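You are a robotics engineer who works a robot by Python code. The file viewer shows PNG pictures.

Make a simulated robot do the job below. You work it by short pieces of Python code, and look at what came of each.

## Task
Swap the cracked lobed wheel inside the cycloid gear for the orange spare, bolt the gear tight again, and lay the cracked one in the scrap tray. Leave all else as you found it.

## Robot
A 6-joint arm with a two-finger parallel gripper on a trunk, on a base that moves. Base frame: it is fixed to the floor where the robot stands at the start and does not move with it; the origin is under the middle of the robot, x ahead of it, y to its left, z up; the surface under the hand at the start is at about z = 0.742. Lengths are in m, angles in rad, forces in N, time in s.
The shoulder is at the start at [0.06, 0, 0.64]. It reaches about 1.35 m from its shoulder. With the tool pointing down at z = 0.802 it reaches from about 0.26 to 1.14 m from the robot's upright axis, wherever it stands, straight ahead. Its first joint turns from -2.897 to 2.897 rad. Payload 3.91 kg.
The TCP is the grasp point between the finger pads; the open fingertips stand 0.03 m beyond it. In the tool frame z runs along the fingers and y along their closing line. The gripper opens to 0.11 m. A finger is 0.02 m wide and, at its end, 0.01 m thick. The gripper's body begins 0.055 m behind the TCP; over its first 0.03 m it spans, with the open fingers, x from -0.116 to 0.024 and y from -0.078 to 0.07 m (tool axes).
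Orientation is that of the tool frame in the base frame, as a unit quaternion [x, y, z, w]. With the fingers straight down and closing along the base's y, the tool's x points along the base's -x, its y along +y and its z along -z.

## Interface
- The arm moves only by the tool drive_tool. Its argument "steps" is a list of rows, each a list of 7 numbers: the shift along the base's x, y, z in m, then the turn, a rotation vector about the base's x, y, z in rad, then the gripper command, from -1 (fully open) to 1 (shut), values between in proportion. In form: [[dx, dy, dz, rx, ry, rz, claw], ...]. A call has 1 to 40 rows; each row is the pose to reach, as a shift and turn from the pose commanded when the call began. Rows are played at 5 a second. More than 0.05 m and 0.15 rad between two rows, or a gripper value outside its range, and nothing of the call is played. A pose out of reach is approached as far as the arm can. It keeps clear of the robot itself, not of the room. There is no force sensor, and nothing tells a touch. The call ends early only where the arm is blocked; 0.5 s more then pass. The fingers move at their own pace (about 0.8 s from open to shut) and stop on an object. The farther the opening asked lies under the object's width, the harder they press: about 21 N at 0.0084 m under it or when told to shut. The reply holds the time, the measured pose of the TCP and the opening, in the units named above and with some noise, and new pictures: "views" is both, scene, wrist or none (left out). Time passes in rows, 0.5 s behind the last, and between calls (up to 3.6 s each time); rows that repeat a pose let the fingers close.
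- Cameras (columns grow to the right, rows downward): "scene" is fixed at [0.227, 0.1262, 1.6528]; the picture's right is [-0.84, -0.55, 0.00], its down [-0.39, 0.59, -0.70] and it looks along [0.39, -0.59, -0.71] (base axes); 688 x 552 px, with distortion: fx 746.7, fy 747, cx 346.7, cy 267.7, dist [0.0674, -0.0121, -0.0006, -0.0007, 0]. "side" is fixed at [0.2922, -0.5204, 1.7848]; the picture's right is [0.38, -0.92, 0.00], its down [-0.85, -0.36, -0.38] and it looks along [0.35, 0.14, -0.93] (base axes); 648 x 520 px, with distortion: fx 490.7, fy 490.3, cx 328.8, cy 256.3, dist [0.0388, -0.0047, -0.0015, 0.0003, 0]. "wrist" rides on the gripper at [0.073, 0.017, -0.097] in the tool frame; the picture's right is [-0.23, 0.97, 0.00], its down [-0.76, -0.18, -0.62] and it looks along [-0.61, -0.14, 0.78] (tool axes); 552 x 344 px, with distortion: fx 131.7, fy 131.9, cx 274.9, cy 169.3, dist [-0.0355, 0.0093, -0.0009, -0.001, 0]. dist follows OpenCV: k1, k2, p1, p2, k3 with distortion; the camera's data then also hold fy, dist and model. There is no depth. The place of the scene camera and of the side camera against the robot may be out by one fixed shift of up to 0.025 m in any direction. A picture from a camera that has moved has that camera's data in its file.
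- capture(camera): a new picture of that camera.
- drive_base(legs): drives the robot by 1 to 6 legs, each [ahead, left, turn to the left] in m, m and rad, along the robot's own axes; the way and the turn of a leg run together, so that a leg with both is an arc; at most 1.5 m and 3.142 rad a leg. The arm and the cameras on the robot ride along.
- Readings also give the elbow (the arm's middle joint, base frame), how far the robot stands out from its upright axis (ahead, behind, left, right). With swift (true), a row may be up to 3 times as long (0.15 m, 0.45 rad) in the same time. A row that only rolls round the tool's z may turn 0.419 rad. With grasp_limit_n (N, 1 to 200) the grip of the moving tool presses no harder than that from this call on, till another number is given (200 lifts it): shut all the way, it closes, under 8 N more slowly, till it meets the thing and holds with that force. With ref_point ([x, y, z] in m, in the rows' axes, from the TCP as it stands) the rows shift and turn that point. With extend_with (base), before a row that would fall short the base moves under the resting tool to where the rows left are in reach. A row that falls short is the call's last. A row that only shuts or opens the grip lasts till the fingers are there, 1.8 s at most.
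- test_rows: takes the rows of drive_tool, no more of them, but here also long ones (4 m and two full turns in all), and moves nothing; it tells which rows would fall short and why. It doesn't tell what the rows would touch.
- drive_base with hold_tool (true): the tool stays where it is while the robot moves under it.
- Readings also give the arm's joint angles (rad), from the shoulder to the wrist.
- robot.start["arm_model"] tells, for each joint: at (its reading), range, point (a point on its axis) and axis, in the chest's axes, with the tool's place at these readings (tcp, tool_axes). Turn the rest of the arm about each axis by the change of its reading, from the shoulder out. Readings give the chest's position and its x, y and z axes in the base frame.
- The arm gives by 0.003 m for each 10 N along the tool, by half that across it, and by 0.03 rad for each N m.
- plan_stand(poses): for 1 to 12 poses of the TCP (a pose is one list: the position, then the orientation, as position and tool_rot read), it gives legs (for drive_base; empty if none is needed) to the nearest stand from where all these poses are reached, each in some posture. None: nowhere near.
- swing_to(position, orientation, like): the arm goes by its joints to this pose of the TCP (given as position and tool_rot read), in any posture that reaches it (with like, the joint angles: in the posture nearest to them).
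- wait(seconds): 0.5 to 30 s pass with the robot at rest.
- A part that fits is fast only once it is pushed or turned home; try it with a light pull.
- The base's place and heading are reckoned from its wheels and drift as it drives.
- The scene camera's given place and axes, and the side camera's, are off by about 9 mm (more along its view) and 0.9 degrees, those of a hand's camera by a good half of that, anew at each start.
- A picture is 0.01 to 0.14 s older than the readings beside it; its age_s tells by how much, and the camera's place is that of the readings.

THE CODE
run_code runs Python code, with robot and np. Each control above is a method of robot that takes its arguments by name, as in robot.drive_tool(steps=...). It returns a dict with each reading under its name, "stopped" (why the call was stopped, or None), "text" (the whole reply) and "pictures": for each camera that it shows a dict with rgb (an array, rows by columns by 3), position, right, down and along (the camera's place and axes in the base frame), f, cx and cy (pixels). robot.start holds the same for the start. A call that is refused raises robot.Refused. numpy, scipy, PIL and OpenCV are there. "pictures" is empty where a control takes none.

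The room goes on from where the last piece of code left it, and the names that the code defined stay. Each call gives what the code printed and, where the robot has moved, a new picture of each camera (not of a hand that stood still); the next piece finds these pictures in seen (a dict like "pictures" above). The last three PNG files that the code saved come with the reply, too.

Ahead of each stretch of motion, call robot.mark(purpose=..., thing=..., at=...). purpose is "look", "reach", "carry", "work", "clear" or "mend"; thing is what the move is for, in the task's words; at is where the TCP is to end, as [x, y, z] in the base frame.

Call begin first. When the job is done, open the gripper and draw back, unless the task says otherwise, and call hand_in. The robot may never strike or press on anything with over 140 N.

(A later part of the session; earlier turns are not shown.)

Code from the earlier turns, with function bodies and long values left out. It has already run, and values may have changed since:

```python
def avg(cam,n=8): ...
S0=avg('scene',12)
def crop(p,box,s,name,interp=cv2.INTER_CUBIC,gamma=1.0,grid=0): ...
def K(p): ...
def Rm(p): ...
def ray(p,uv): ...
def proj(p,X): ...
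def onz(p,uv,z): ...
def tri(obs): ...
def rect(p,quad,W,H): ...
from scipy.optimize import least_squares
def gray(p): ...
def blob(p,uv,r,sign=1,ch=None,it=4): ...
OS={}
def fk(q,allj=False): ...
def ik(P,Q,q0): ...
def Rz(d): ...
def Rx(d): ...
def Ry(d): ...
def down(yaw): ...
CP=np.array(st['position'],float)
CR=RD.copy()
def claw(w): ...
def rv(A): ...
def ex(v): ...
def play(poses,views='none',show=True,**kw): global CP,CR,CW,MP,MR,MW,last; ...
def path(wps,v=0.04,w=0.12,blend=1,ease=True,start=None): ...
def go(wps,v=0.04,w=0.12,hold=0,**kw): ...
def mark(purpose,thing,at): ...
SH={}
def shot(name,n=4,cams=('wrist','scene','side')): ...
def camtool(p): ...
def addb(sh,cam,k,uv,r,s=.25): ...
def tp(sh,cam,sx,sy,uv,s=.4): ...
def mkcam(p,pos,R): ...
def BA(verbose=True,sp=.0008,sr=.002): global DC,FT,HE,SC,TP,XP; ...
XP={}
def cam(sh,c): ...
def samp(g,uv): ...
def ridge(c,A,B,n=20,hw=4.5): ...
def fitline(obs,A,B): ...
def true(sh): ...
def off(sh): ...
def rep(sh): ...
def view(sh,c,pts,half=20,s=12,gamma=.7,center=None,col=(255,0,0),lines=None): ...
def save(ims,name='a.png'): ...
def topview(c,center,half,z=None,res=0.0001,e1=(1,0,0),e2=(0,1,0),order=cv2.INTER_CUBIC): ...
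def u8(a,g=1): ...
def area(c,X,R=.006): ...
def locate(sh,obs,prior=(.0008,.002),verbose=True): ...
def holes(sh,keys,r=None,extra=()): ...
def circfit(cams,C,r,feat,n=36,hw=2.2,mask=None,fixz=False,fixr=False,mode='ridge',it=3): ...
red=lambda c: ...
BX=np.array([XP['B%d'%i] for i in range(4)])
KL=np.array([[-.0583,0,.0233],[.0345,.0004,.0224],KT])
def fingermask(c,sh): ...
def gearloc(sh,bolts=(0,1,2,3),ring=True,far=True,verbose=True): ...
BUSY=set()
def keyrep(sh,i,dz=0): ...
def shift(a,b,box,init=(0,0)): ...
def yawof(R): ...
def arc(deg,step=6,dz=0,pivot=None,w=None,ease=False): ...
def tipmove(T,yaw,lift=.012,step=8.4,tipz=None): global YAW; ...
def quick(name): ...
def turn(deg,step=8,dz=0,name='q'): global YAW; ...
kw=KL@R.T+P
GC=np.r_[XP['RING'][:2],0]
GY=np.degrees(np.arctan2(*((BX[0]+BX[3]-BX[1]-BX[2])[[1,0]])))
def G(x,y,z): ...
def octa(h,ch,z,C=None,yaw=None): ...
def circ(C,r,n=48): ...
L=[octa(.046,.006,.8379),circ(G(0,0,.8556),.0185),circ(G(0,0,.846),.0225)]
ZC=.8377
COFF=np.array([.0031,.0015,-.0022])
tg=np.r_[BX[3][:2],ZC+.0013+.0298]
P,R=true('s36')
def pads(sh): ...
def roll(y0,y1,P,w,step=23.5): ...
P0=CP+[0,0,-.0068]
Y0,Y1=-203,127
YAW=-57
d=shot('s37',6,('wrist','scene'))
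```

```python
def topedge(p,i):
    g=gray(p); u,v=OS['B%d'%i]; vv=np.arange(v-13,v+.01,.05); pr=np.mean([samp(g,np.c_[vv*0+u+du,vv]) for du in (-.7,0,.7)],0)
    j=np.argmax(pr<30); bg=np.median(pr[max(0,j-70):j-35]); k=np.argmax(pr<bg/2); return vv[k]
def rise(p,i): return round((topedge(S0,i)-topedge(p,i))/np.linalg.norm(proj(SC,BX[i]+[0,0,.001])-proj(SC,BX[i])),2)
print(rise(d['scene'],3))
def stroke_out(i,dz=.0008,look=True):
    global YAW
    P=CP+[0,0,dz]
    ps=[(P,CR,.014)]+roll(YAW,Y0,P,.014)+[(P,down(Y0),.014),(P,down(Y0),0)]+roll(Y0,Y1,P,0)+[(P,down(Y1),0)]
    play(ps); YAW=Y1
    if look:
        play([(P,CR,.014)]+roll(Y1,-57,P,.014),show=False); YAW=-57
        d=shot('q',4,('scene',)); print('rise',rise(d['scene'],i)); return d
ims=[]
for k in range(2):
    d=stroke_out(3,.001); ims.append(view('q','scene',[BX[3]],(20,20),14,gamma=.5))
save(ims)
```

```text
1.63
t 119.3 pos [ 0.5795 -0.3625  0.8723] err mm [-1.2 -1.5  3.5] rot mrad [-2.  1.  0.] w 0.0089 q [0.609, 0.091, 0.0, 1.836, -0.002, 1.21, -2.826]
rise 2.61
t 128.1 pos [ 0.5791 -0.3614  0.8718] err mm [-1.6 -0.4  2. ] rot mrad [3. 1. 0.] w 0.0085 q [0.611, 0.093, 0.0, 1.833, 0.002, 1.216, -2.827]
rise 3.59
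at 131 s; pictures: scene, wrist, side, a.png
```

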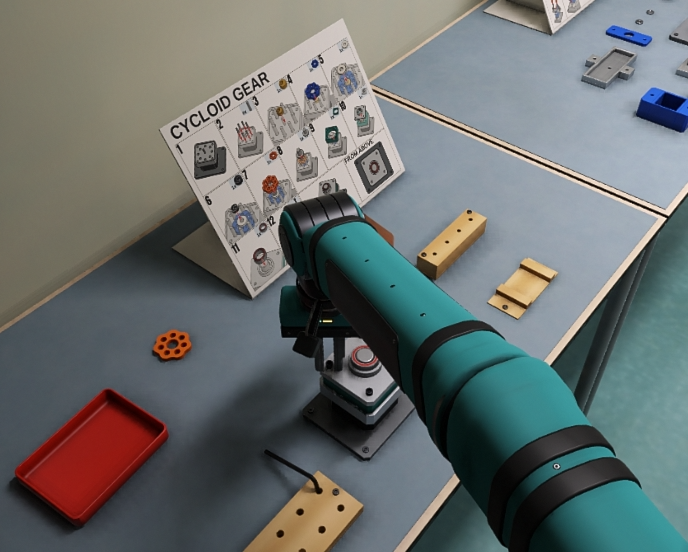

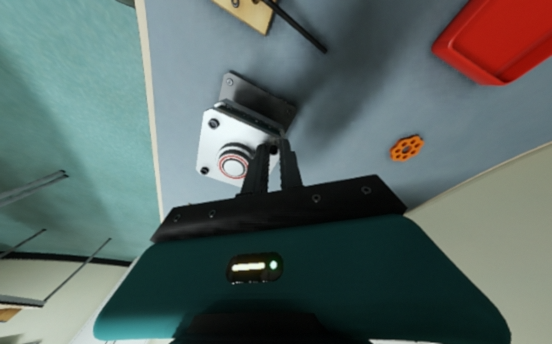

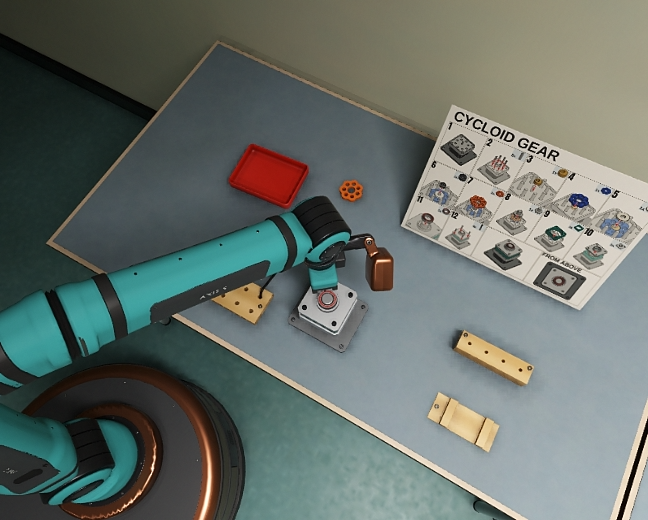

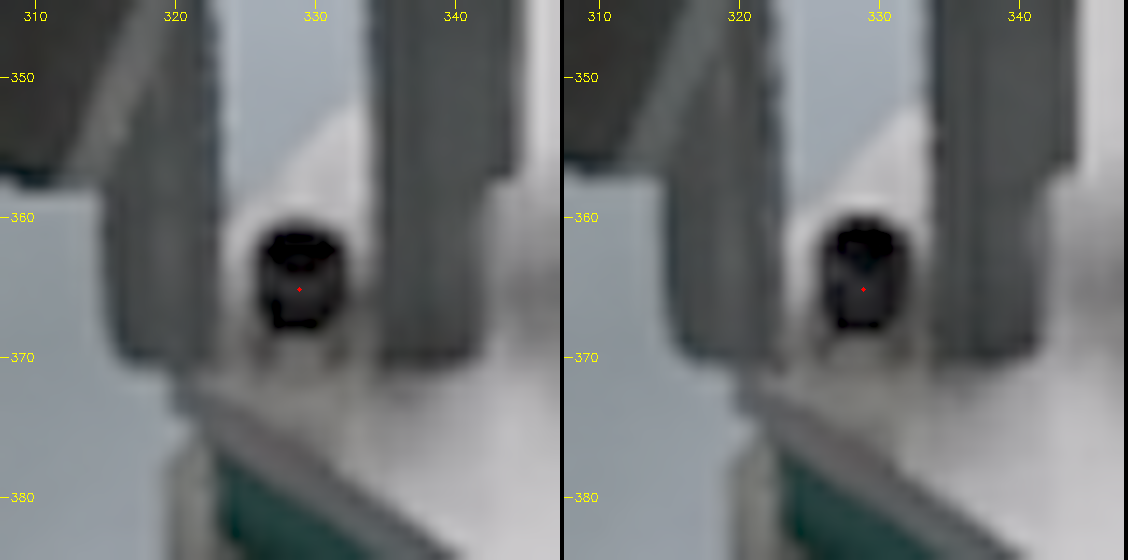

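```python
def pulltest(h=.003):
    P=CP.copy(); play([(P+[0,0,h*.6],CR,0),(P+[0,0,h],CR,0)],show=False)
    d=shot('q',2,('wrist',)); z=np.mean([camtool(d['wrist'])[0][2],MP[2]])-CP[2]
    gearloc('q',bolts=OTHER,verbose=False,far=False); z2=true('q')[0][2]-CP[2]; print('pull: z off mm',round(z*1e3,1),round(z2*1e3,1),'w',MW); return P,(z+z2)/2
OTHER=(0,1,2)
stroke_out(3,.0012,look=False); quick('q')
Pb,z=pulltest()
```

```text
t 137.1 pos [ 0.5805 -0.3615  0.8738] err mm [-0.2 -0.5  2.8] rot mrad [-2.  1.  2.] w 0.0091 q [0.609, 0.093, 0.0, 1.831, 0.0, 1.218, -2.829]
   yaw 127 cam off [-2.7 -1.8  2.2] rot(tool axes) [-2. -2. -3.] mean yaw err 2.5 q1+q7 0.2 w 0.0091
pull: z off mm 1.5 0.8 w 0.0091
at 138 s; pictures: scene, wrist, side
```

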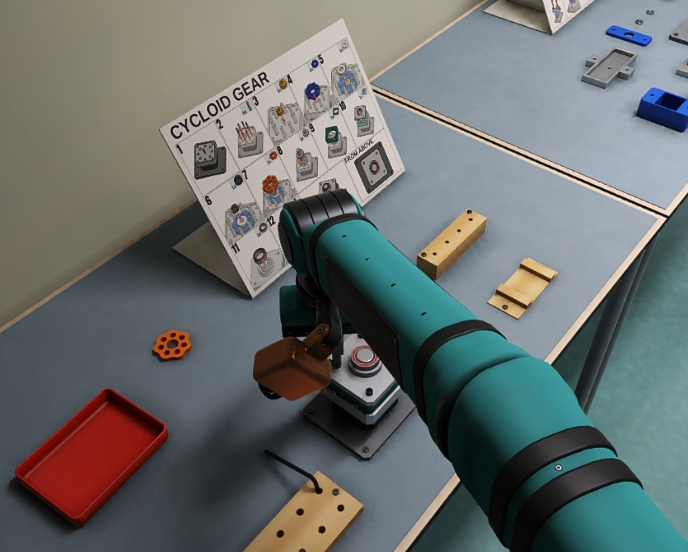

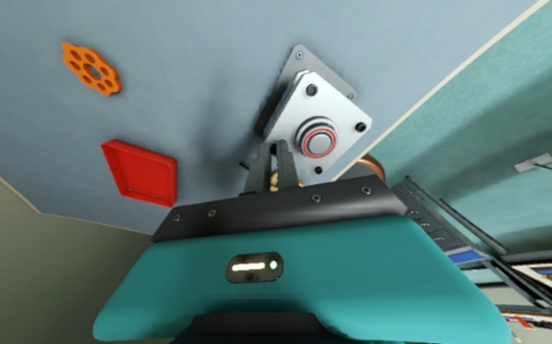

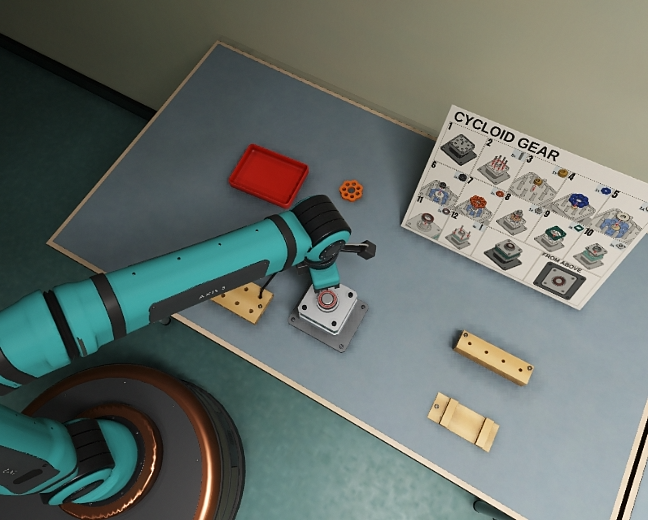

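```python
A=shot('p0',4,('wrist','scene'))
play([(CP+[0,0,.002],CR,0)])
B=shot('p1',4,('wrist','scene'))
print('hand px',shift(A['scene'],B['scene'],(276,300,300,336),(.01,-.3)),'bolt in hand',shift(A['wrist'],B['wrist'],(270,142,277,157),(.01,.01)))
save([view(k,'wrist',[BX[3]],(16,20),18,gamma=.5,center=(273,150)) for k in ('p0','p1')]+[view('p1','scene',[BX[3]],(20,20),18,gamma=.5)])
```

```text
t 138.7 pos [ 0.5798 -0.3619  0.877 ] err mm [-0.9 -0.9  1. ] rot mrad [2. 4. 0.] w 0.0091 q [0.609, 0.091, 0.0, 1.826, 0.0, 1.225, -2.827]
hand px [-0.29 -1.12] bolt in hand [ 0.04 -0.53]
at 139 s; pictures: scene, wrist, side, a.png
```

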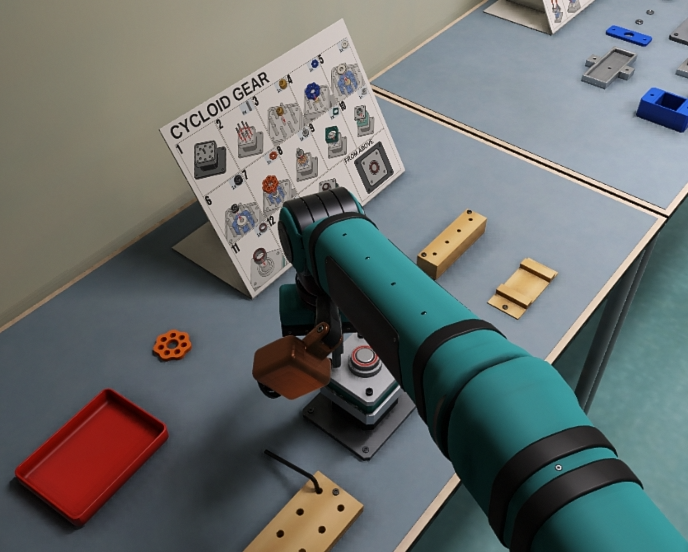

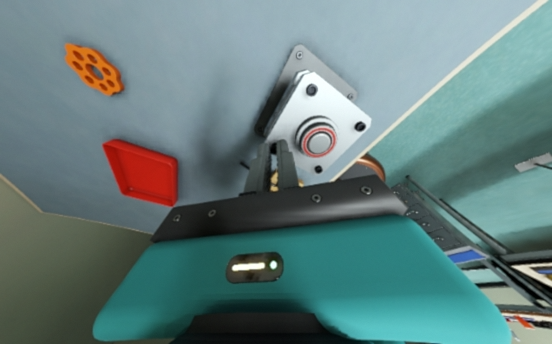

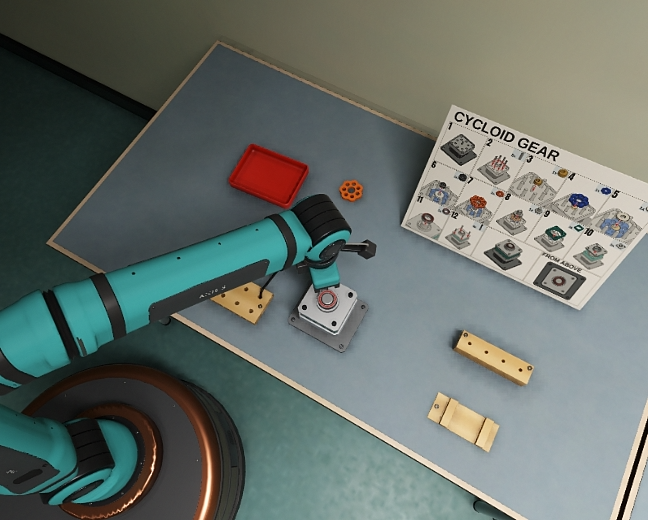

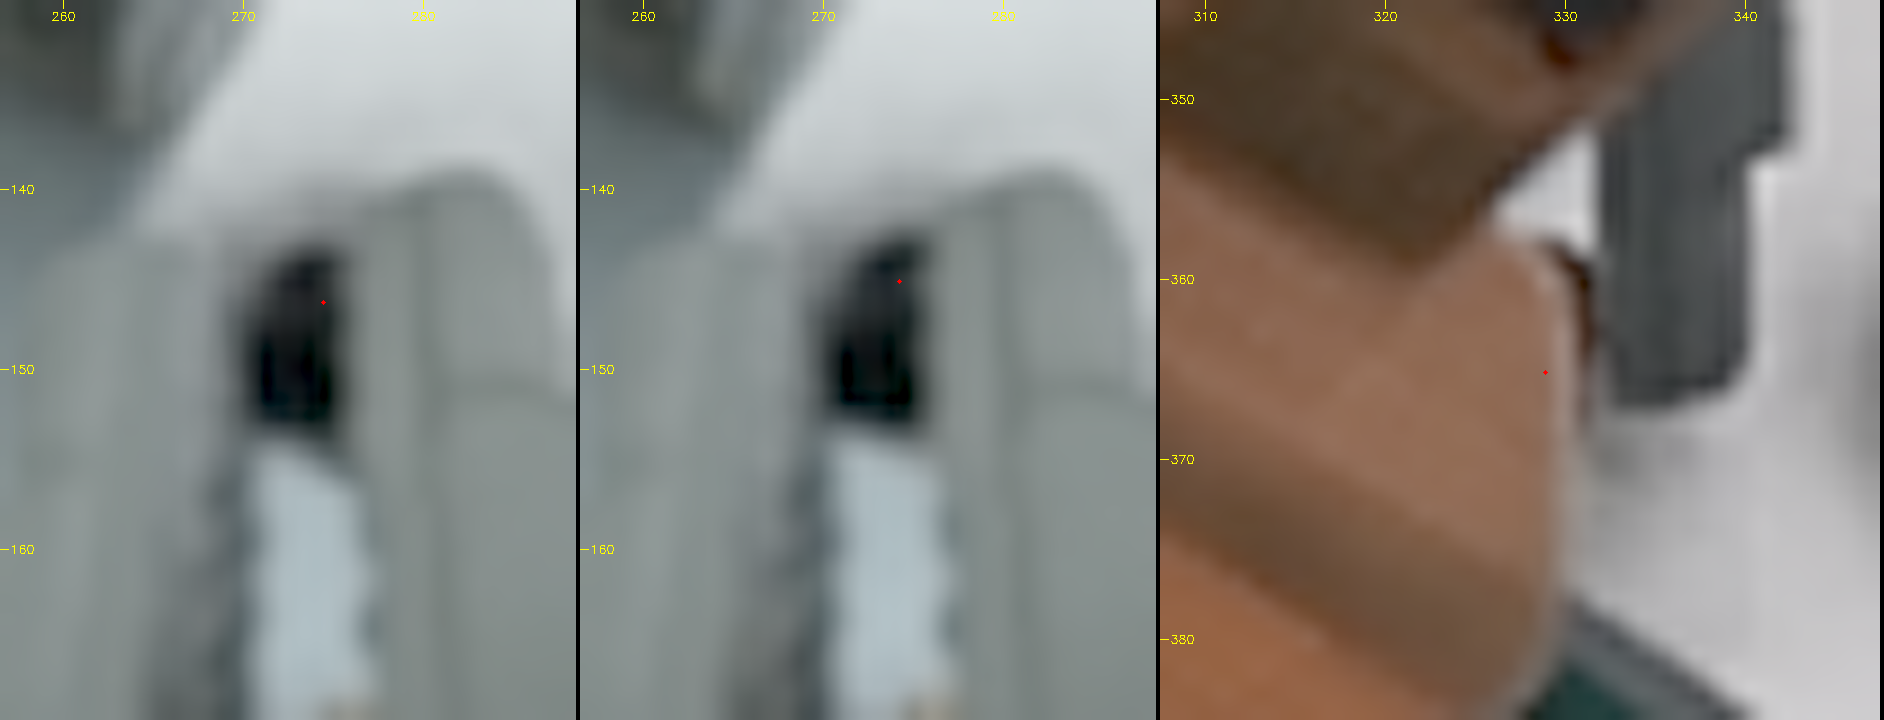

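```python
mark('carry','bolts',np.r_[XP['H0'][:2],.82])
P0=CP.copy()
go([(P0+[0,0,.012],down(120),0,.006),(P0+[0,0,.046],down(60),0,.008)],w=.145); YAW=60
d=shot('s38',4); gearloc('s38',bolts=(0,1,2)); rep('s38'); P,R=true('s38')
ax=np.array([[0,0,.025],[0,0,.065]])@R.T+P
save([view('s38','wrist',[BX[3]]+list(ax),(22,28),14,gamma=.6,lines=[ax]),view('s38','scene',[BX[3]]+list(ax),(28,28),14,gamma=.6,lines=[ax])])
```

```text
t 141.5 pos [ 0.5783 -0.3614  0.923 ] err mm [-2.4 -0.4  1. ] rot mrad [-0.  4. -3.] w 0.0091 q [0.609, 0.072, 0.0, 1.761, -0.002, 1.309, -1.655]
['B0', 'B1', 'B2', 'P1', 'P2', 'P3', 'P4', 'P5', 'P6', 'P7', 'RING']
locate [-0.1 -0.9 -0.2  0.9 -0.  -0.5] res [[0.2, 0.0], [-0.0, -0.1], [-0.2, 0.1], [0.0, 0.1], [0.1, 0.1], [0.0, -0.1], [-0.0, 0.2], [0.0, 0.2], [0.1, 0.2], [0.0, -0.0], [-0.0, -0.1]]
s38 true [ 0.5778 -0.3627  0.9233] off mm [-2.9 -1.7  1.3] mrad [ 1.2  4.1 -2.4]
at 142 s; pictures: scene, wrist, side, a.png
```

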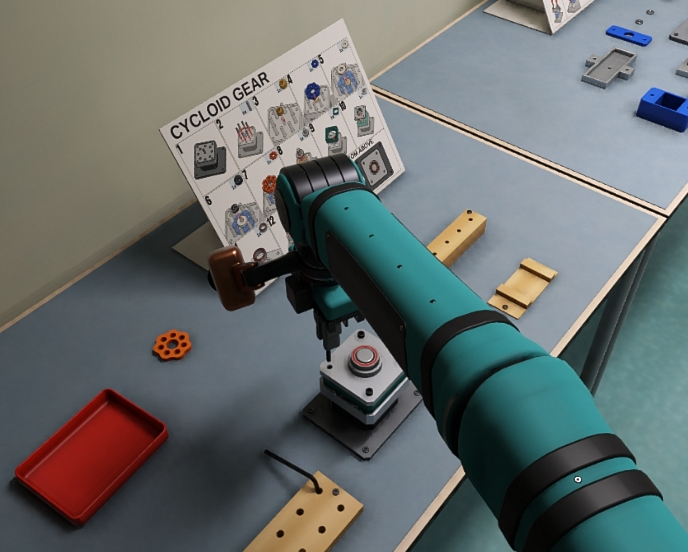

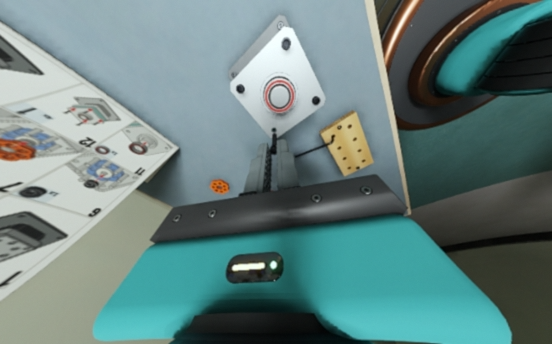

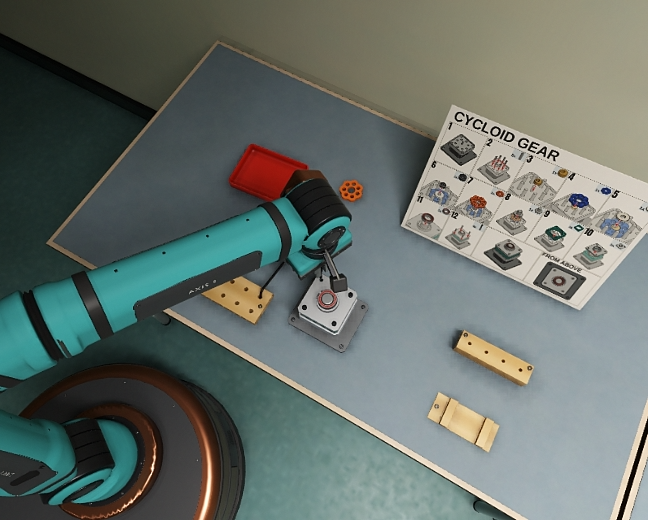

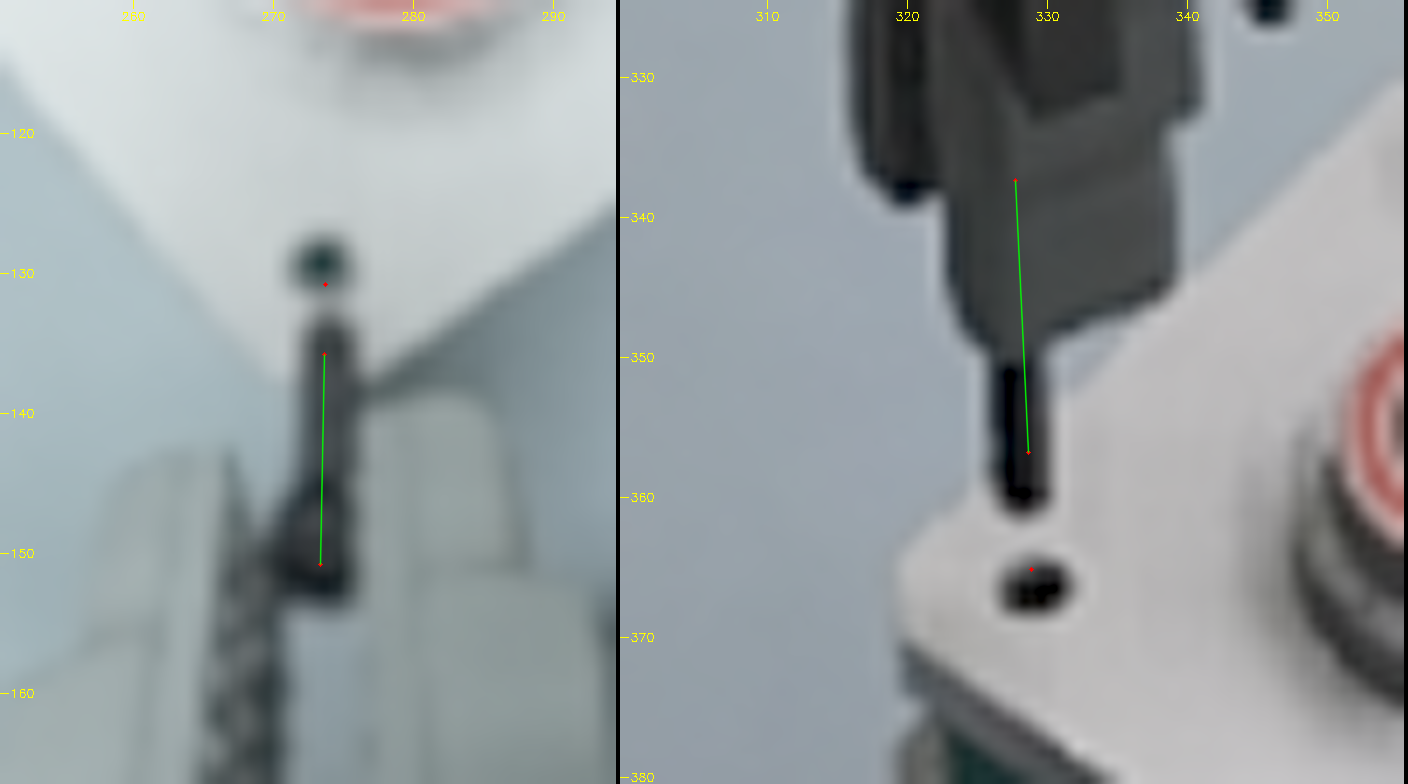

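```python
def bolttip(sh,zs=(.05,.067),zw=(.045,.062),verbose=True):
    P,R=true(sh); cw,cs_=cam(sh,'wrist'),cam(sh,'scene'); L=lambda z:P+R@np.array([0,0,z])
    uS,wS=ridge(cs_,L(zs[0]),L(zs[1]),8,4); uW,wW=ridge(cw,L(zw[0]),L(zw[1]),8,3.6)
    def f(x):
        a=P+R@np.array([x[0],x[1],.028]); b=P+R@np.array([x[2],x[3],.072]); r=[]
        for c,uv in ((cs_,uS),(cw,uW)):
            n=np.cross(a-c['position'],b-c['position']); n/=np.linalg.norm(n); r.append(ray(c,uv)@n*np.linalg.norm(a-c['position'])/.0004)
        return np.concatenate(r+[[x[0]/.0007,x[1]/.0002,(x[2]-x[0])/.001,(x[3]-x[1])/.001]])
    s=least_squares(f,np.zeros(4),x_scale=.001); 
    if verbose: print('head',s.x[:2]*1e3,'tip',s.x[2:]*1e3,'w',round(wS,1),round(wW,1))
    return s.x[2:]
xy=bolttip('s38',zs=(.056,.067),zw=(.05,.062))
cs_=cam('s38','scene'); P,R=true('s38'); zz=np.linspace(.066,.08,15); print(samp(gray(cs_),proj(cs_,np.c_[zz*0+xy[0],zz*0+xy[1],zz]@R.T+P)).round(0))
BT=np.array([xy[0],xy[1],.072]); Q=down(-6)
HOFF=np.array([.003,.002,-.0013])
tg=XP['H0']+[0,0,.004]-Q@BT
mark('carry','bolts',tg)
go([(CP+[.004,-.04,.012],down(50),0),(tg+HOFF+[0,.06,.06],down(5),0),(tg+HOFF+[0,0,.012],Q,0,.03),(tg+HOFF,Q,0,.008)],w=.14,hold=1); YAW=-6
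d=shot('s39',4); holes('s39',['H1','H2','H3']); rep('s39'); P,R=true('s39'); print('tip-hole',((P+R@BT-XP['H0'])*1e3).round(1))
ax=np.array([[0,0,.028],BT])@R.T+P
save([view('s39','wrist',[XP['H0']]+list(ax),(40,28),11,gamma=.6,lines=[ax]),view('s39','scene',[XP['H0']]+list(ax),(28,28),11,gamma=.6,lines=[ax])])
```

```text
head [-0.4997  0.0492] tip [-1.2123  0.532 ] w 4.7 4.8
[  5.   5.   5.   3.   2.   9.  25.  51.  92. 126. 142. 155. 140. 125.  97.]
t 144.4 pos [ 0.5875 -0.6829  0.8516] err mm [-2.7  1.1  1.4] rot mrad [-0. -2.  3.] w 0.0091 q [0.915, 0.48, 0.0, 1.326, 0.002, 1.33, -0.812]
locate [-0.5 -0.3  0.2 -0.6  0.3  0.4] res [[0.0, -0.2], [-0.0, 0.1], [-0.0, 0.1]]
s39 true [ 0.587  -0.6844  0.8513] off mm [-3.2 -0.3  1.1] mrad [ 0.8 -1.2 -0.9]
tip-hole [-0.1  1.7  3.8]
at 144 s; pictures: scene, wrist, side, a.png
```

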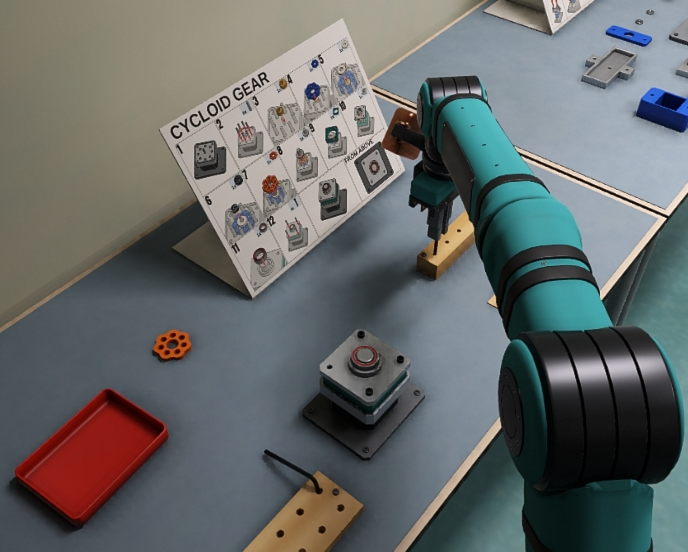

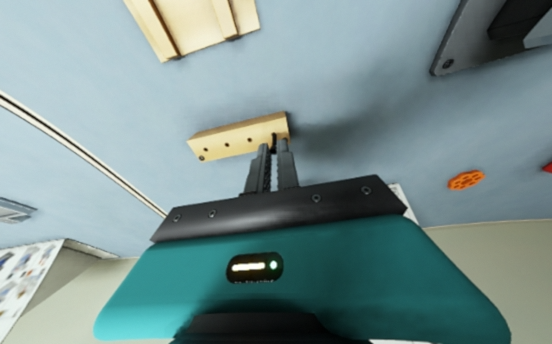

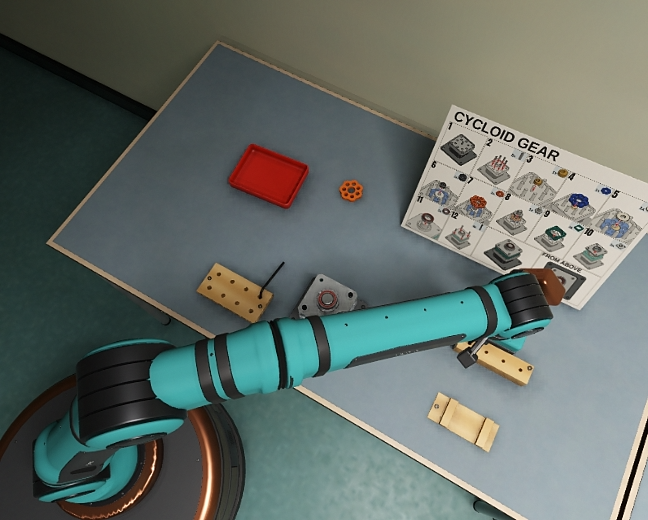

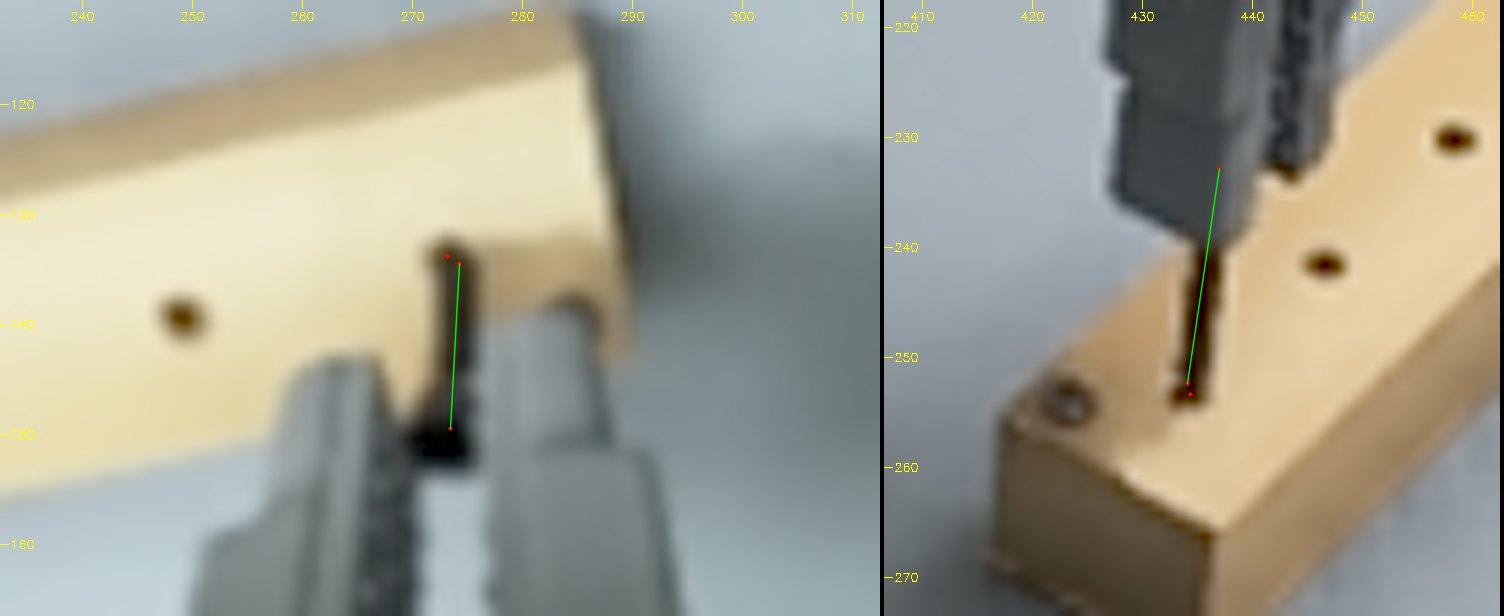

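```python
def tiperr(sh,target,zs=(.054,.064),zw=(.046,.060)):
    xy=bolttip(sh,zs,zw); P,R=true(sh); t=P+R@np.array([xy[0],xy[1],.072]); e=t-target; print('tip-hole',(e*1e3).round(2)); return e
e=tiperr('s39',XP['H0'])
P0=CP-np.r_[e[:2],0]
play([(P0+[0,0,-.001],CR,0),(P0+[0,0,-.0015],CR,0),(P0+[0,0,-.003],CR,0),(P0+[0,0,-.005],CR,0),(P0+[0,0,-.0075],CR,0)])
d=shot('s40',3,('wrist','scene')); holes('s40',['H1','H2','H3']); rep('s40'); P,R=true('s40'); e=tiperr('s40',XP['H0'],(.052,.060),(.044,.054))
ax=np.array([[0,0,.028],BT])@R.T+P
save([view('s40','wrist',[XP['H0']]+list(ax),(40,28),11,gamma=.6,lines=[ax]),view('s40','scene',[XP['H0']]+list(ax),(28,28),11,gamma=.6,lines=[ax])])
```

```text
head [-0.1761  0.0809] tip [-0.2134  0.9638] w 3.3 4.5
tip-hole [-1.09  2.26  3.8 ]
t 145.9 pos [ 0.5897 -0.6858  0.8435] err mm [-1.6  0.5  0.8] rot mrad [ 4. -2.  3.] w 0.0091 q [0.915, 0.49, 0.0, 1.325, 0.003, 1.323, -0.813]
locate [-0.5 -0.3  0.2 -0.3  0.2 -0.2] res [[0.0, -0.0], [-0.0, 0.0], [-0.1, -0.0]]
s40 true [ 0.5889 -0.6876  0.8438] off mm [-2.4 -1.2  1.1] mrad [ 2.9 -1.6  0.5]
head [-0.1531  0.082 ] tip [-0.4236  1.0817] w 3.4 4.4
tip-hole [ 1.06 -0.67 -3.67]
at 146 s; pictures: scene, wrist, side, a.png
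```

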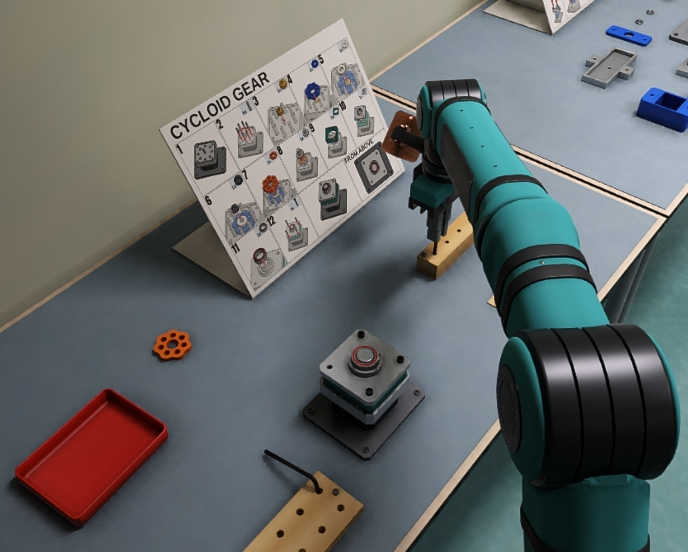

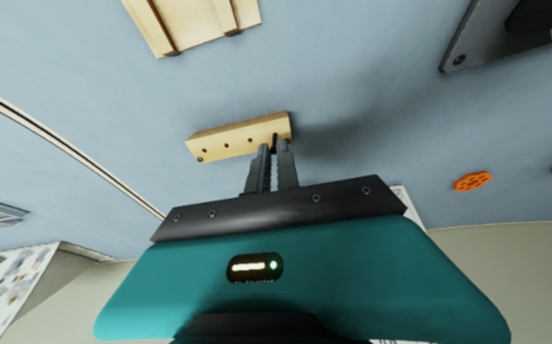

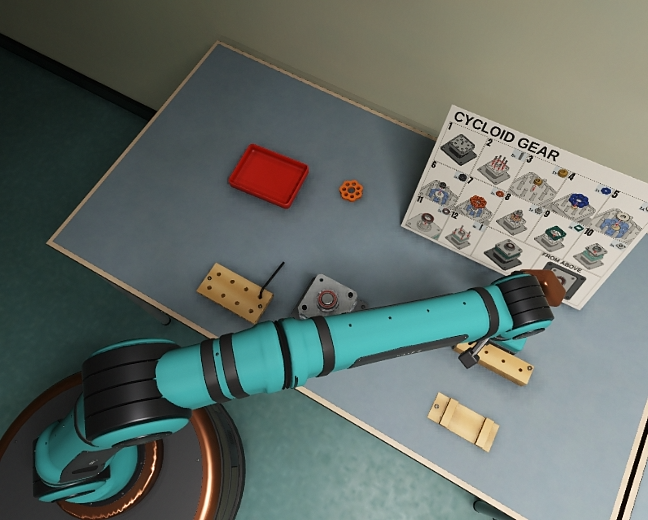

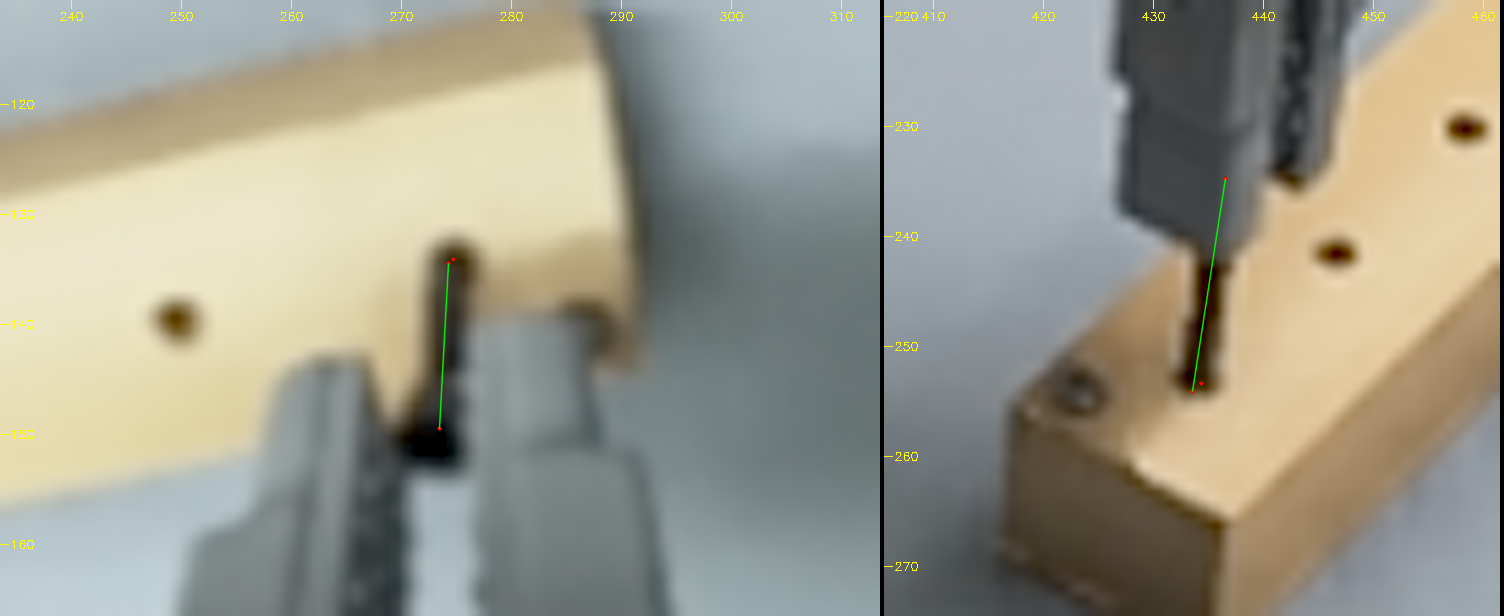

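```python
go([(CP+[-.0005,.0002,-.024],CR,0,.007)])
d=shot('s41',2,('wrist',)); holes('s41',['H1','H2','H3']); rep('s41')
PARK={0:(CP.copy(),CR.copy())}; BUSY.add('H0')
mark('clear','bolts',CP+[0,0,.03])
play([(CP,CR,.015)],show=False)
d=shot('s42',3,('wrist','scene'))
def tobolt(i,via):
    global YAW
    tg=np.r_[BX[i][:2],ZC+.0016+.0298]; mark('reach','bolts',tg)
    ps=path(via+[(tg+COFF+[0,-.004,.028],down(-180),.015),(tg+COFF+[0,0,.008],down(-203),.015,.012)],w=.145); ps+=[ps[-1]]
    play(ps); YAW=-203; return tg
COFF=np.array([.0029,.0015,-.0016])
tg=tobolt(0,[(CP+[0,0,.025],down(-10),.015,.012),([.585,-.62,.885],down(-65),.015),([.58,-.52,.905],down(-125),.015)])
d=shot('s43',3); gearloc('s43',bolts=(1,2),verbose=False); rep('s43'); P,R=true('s43'); print('tips - bolt',((P+R[:,2]*.03-BX[0])*1e3).round(1))
save([view('s43','wrist',[BX[0]],(28,28),11,lines=pads('s43'),gamma=.6),view('s43','scene',[XP['H0']],(28,28),11,gamma=.6),view('s42','wrist',[XP['H0']],(28,28),11,gamma=.6)])
```

```text
t 147.2 pos [ 0.5895 -0.6868  0.8214] err mm [-1.3 -0.7  2.7] rot mrad [ 4. -2.  3.] w 0.0091 q [0.916, 0.497, 0.0, 1.358, 0.005, 1.283, -0.815]
locate [ 0.3 -0.9 -0.1 -0.  -0.1  0.6] res [[-0.2, -0.0], [-0.0, 0.0], [0.1, 0.0]]
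s41 true [ 0.5877 -0.6871  0.8206] off mm [-3.2 -1.   1.9] mrad [ 3.8 -2.9  2. ]
t 153.7 pos [ 0.5706 -0.4292  0.877 ] err mm [-2.5 -1.5  1.5] rot mrad [1. 6. 1.] w 0.0146 q [0.7, 0.145, 0.0, 1.759, 0.0, 1.239, 2.841]
s43 true [ 0.569  -0.4298  0.8759] off mm [-4.1 -2.1  0.4] mrad [4.  5.4 1.4]
tips - bolt [-1.3 -0.5  5.5]
at 154 s; pictures: scene, wrist, side, a.png
```

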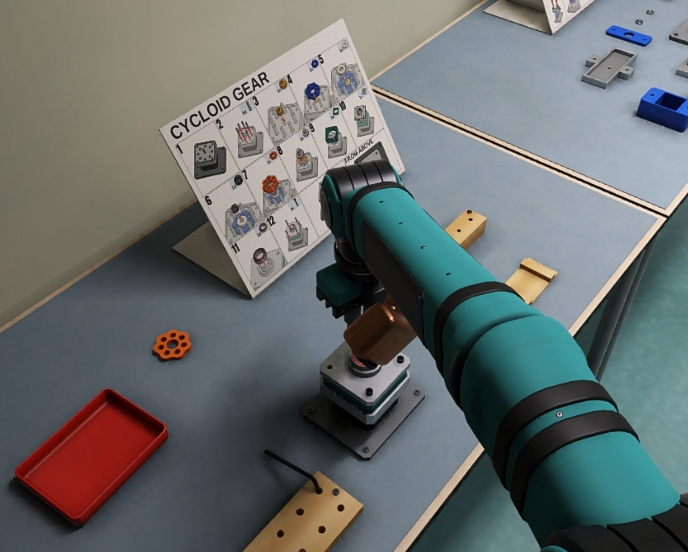

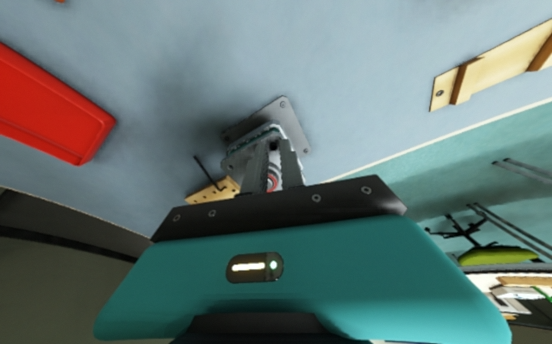

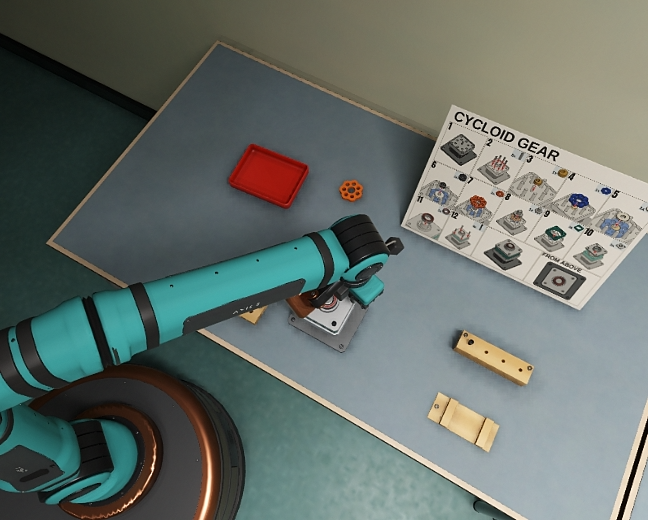

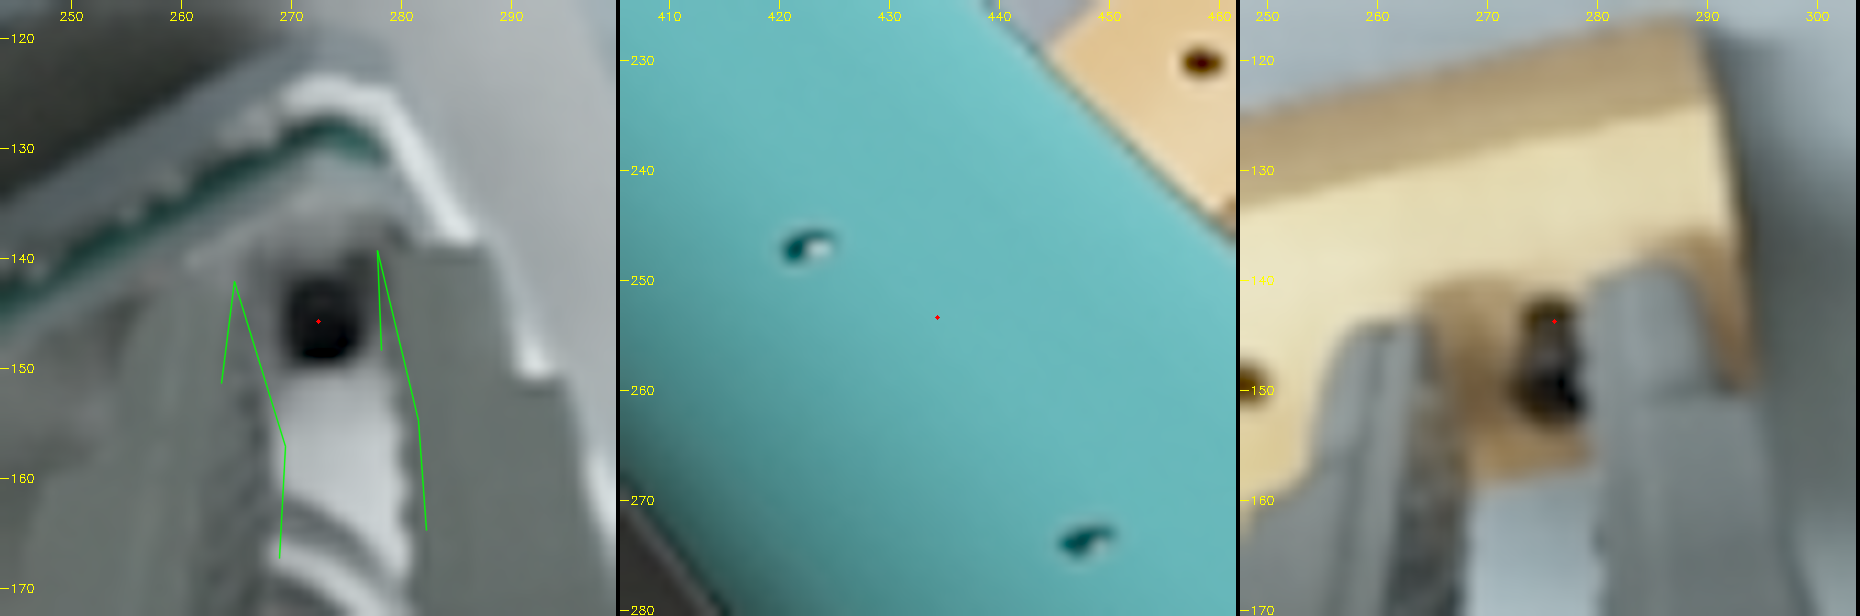

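```python
def spin_out(n,dz=.001):
    global YAW
    for k in range(n):
        P=CP.copy() if (k==0 and YAW==Y0) else CP+[0,0,dz]
        ps=[] if YAW==Y0 else [(CP,CR,.014),(P,CR,.014)][:1]+roll(YAW,Y0,CP.copy(),.014)+[(P,down(Y0),.014)]
        ps+=[(P,down(Y0),0)]+roll(Y0,Y1,P,0)+[(P,down(Y1),0)]
        play(ps); YAW=Y1
def pull(h=.0045):
    A=shot('p0',3,('wrist','scene')); P=CP.copy(); play([(P+[0,0,h*.5],CR,0),(P+[0,0,h],CR,0)],show=False); B=shot('p1',3,('wrist','scene'))
    Pt,Rt2=camtool(A['wrist']); u=proj(SC,Pt+Rt2@np.array([-.09,0,-.09]))[0]
    s=shift(A['scene'],B['scene'],(u[0]-25,u[1]-25,u[0]+25,u[1]+25),(.01,-1)); k=(proj(SC,Pt+Rt2@np.array([-.09,0,-.091]))[0]-u)[1]
    print('hand rose mm',round(s[1]/k,1),'cam',round((camtool(B['wrist'])[0]-Pt)[2]*1e3,1),'w',MW)
    save([view(k,'wrist',[],(16,20),18,gamma=.5,center=(273,150)) for k in ('p0','p1')]); return P
go([(CP+[.0007,.0003,-.0063],CR,.014,.004)])
mark('work','bolts',CP-COFF)
spin_out(3)
Pb=pull()
```

```text
t 154.8 pos [ 0.5718 -0.4283  0.8712] err mm [-2.  -0.9  2. ] rot mrad [1. 6. 1.] w 0.0139 q [0.698, 0.15, 0.0, 1.763, 0.0, 1.23, 2.843]
t 159.0 pos [ 0.5715 -0.4291  0.8712] err mm [-2.3 -1.7  2. ] rot mrad [-3. -1.  5.] w 0.0078 q [0.698, 0.148, 0.0, 1.765, 0.0, 1.223, -2.92]
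t 167.0 pos [ 0.5714 -0.4289  0.8716] err mm [-2.4 -1.5  1.4] rot mrad [-3.  4.  2.] w 0.0093 q [0.698, 0.148, 0.0, 1.763, -0.003, 1.227, -2.913]
t 175.3 pos [ 0.5717 -0.4289  0.8729] err mm [-2.1 -1.5  1.7] rot mrad [-4.  2.  2.] w 0.0082 q [0.696, 0.148, 0.0, 1.761, -0.003, 1.229, -2.915]
hand rose mm 0.5 cam 0.0 w 0.0082
at 176 s; pictures: scene, wrist, side, a.png
```

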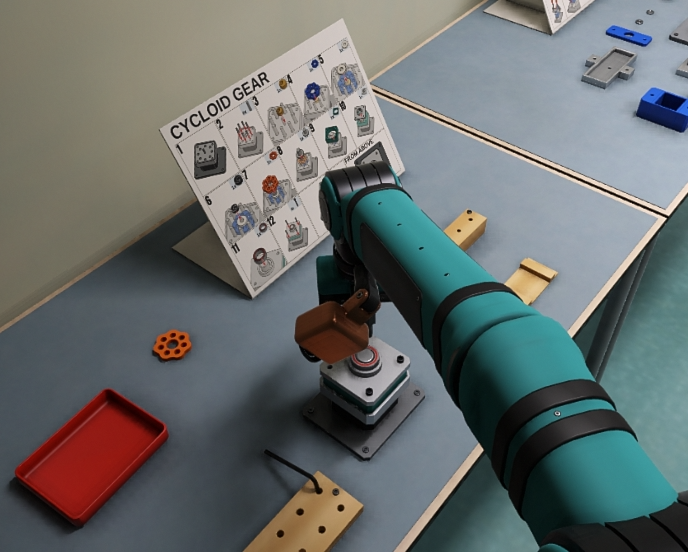

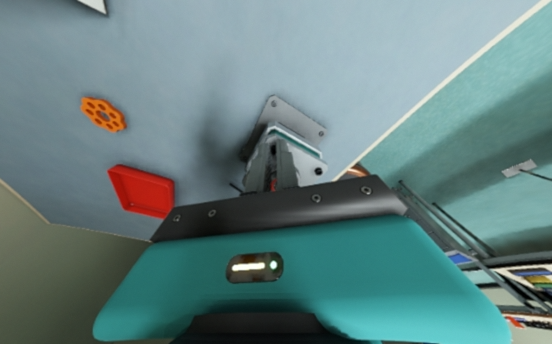

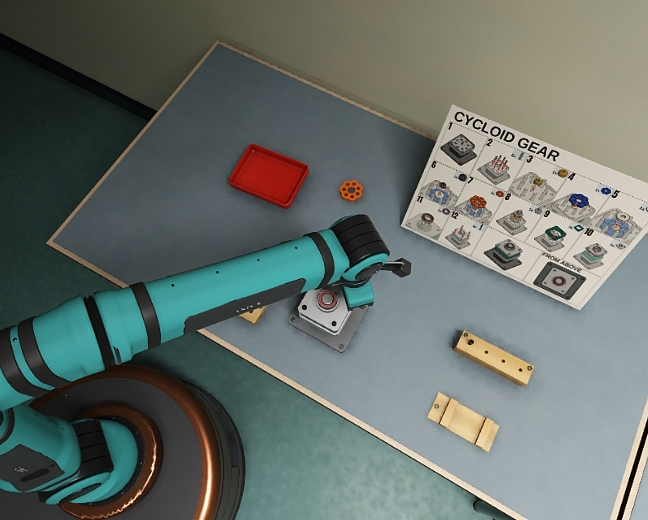

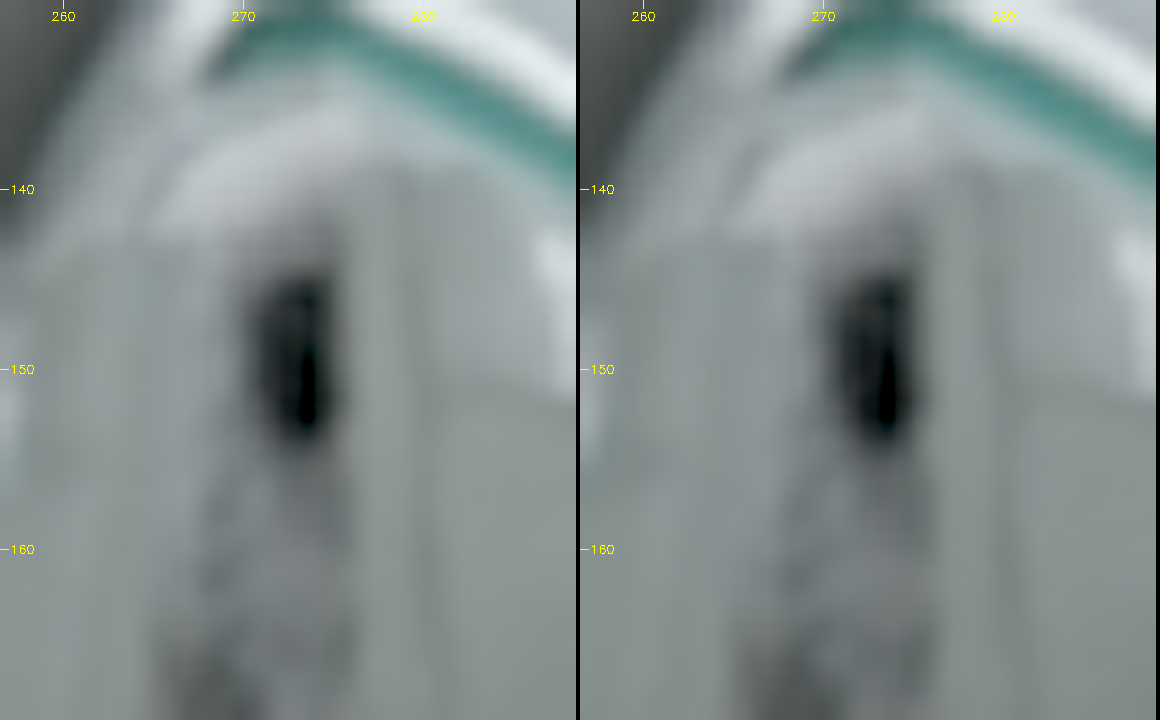

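```python
play([(Pb+[0,0,.0003],CR,0)],show=False)
spin_out(1)
Pb=pull()
```

```text
t 184.6 pos [ 0.5713 -0.4296  0.8747] err mm [-2.5 -2.2  2.2] rot mrad [-1.  3.  7.] w 0.0086 q [0.696, 0.147, 0.0, 1.761, -0.003, 1.232, -2.918]
hand rose mm 2.1 cam 3.9 w 0.0086
at 185 s; pictures: scene, wrist, side, a.png
```

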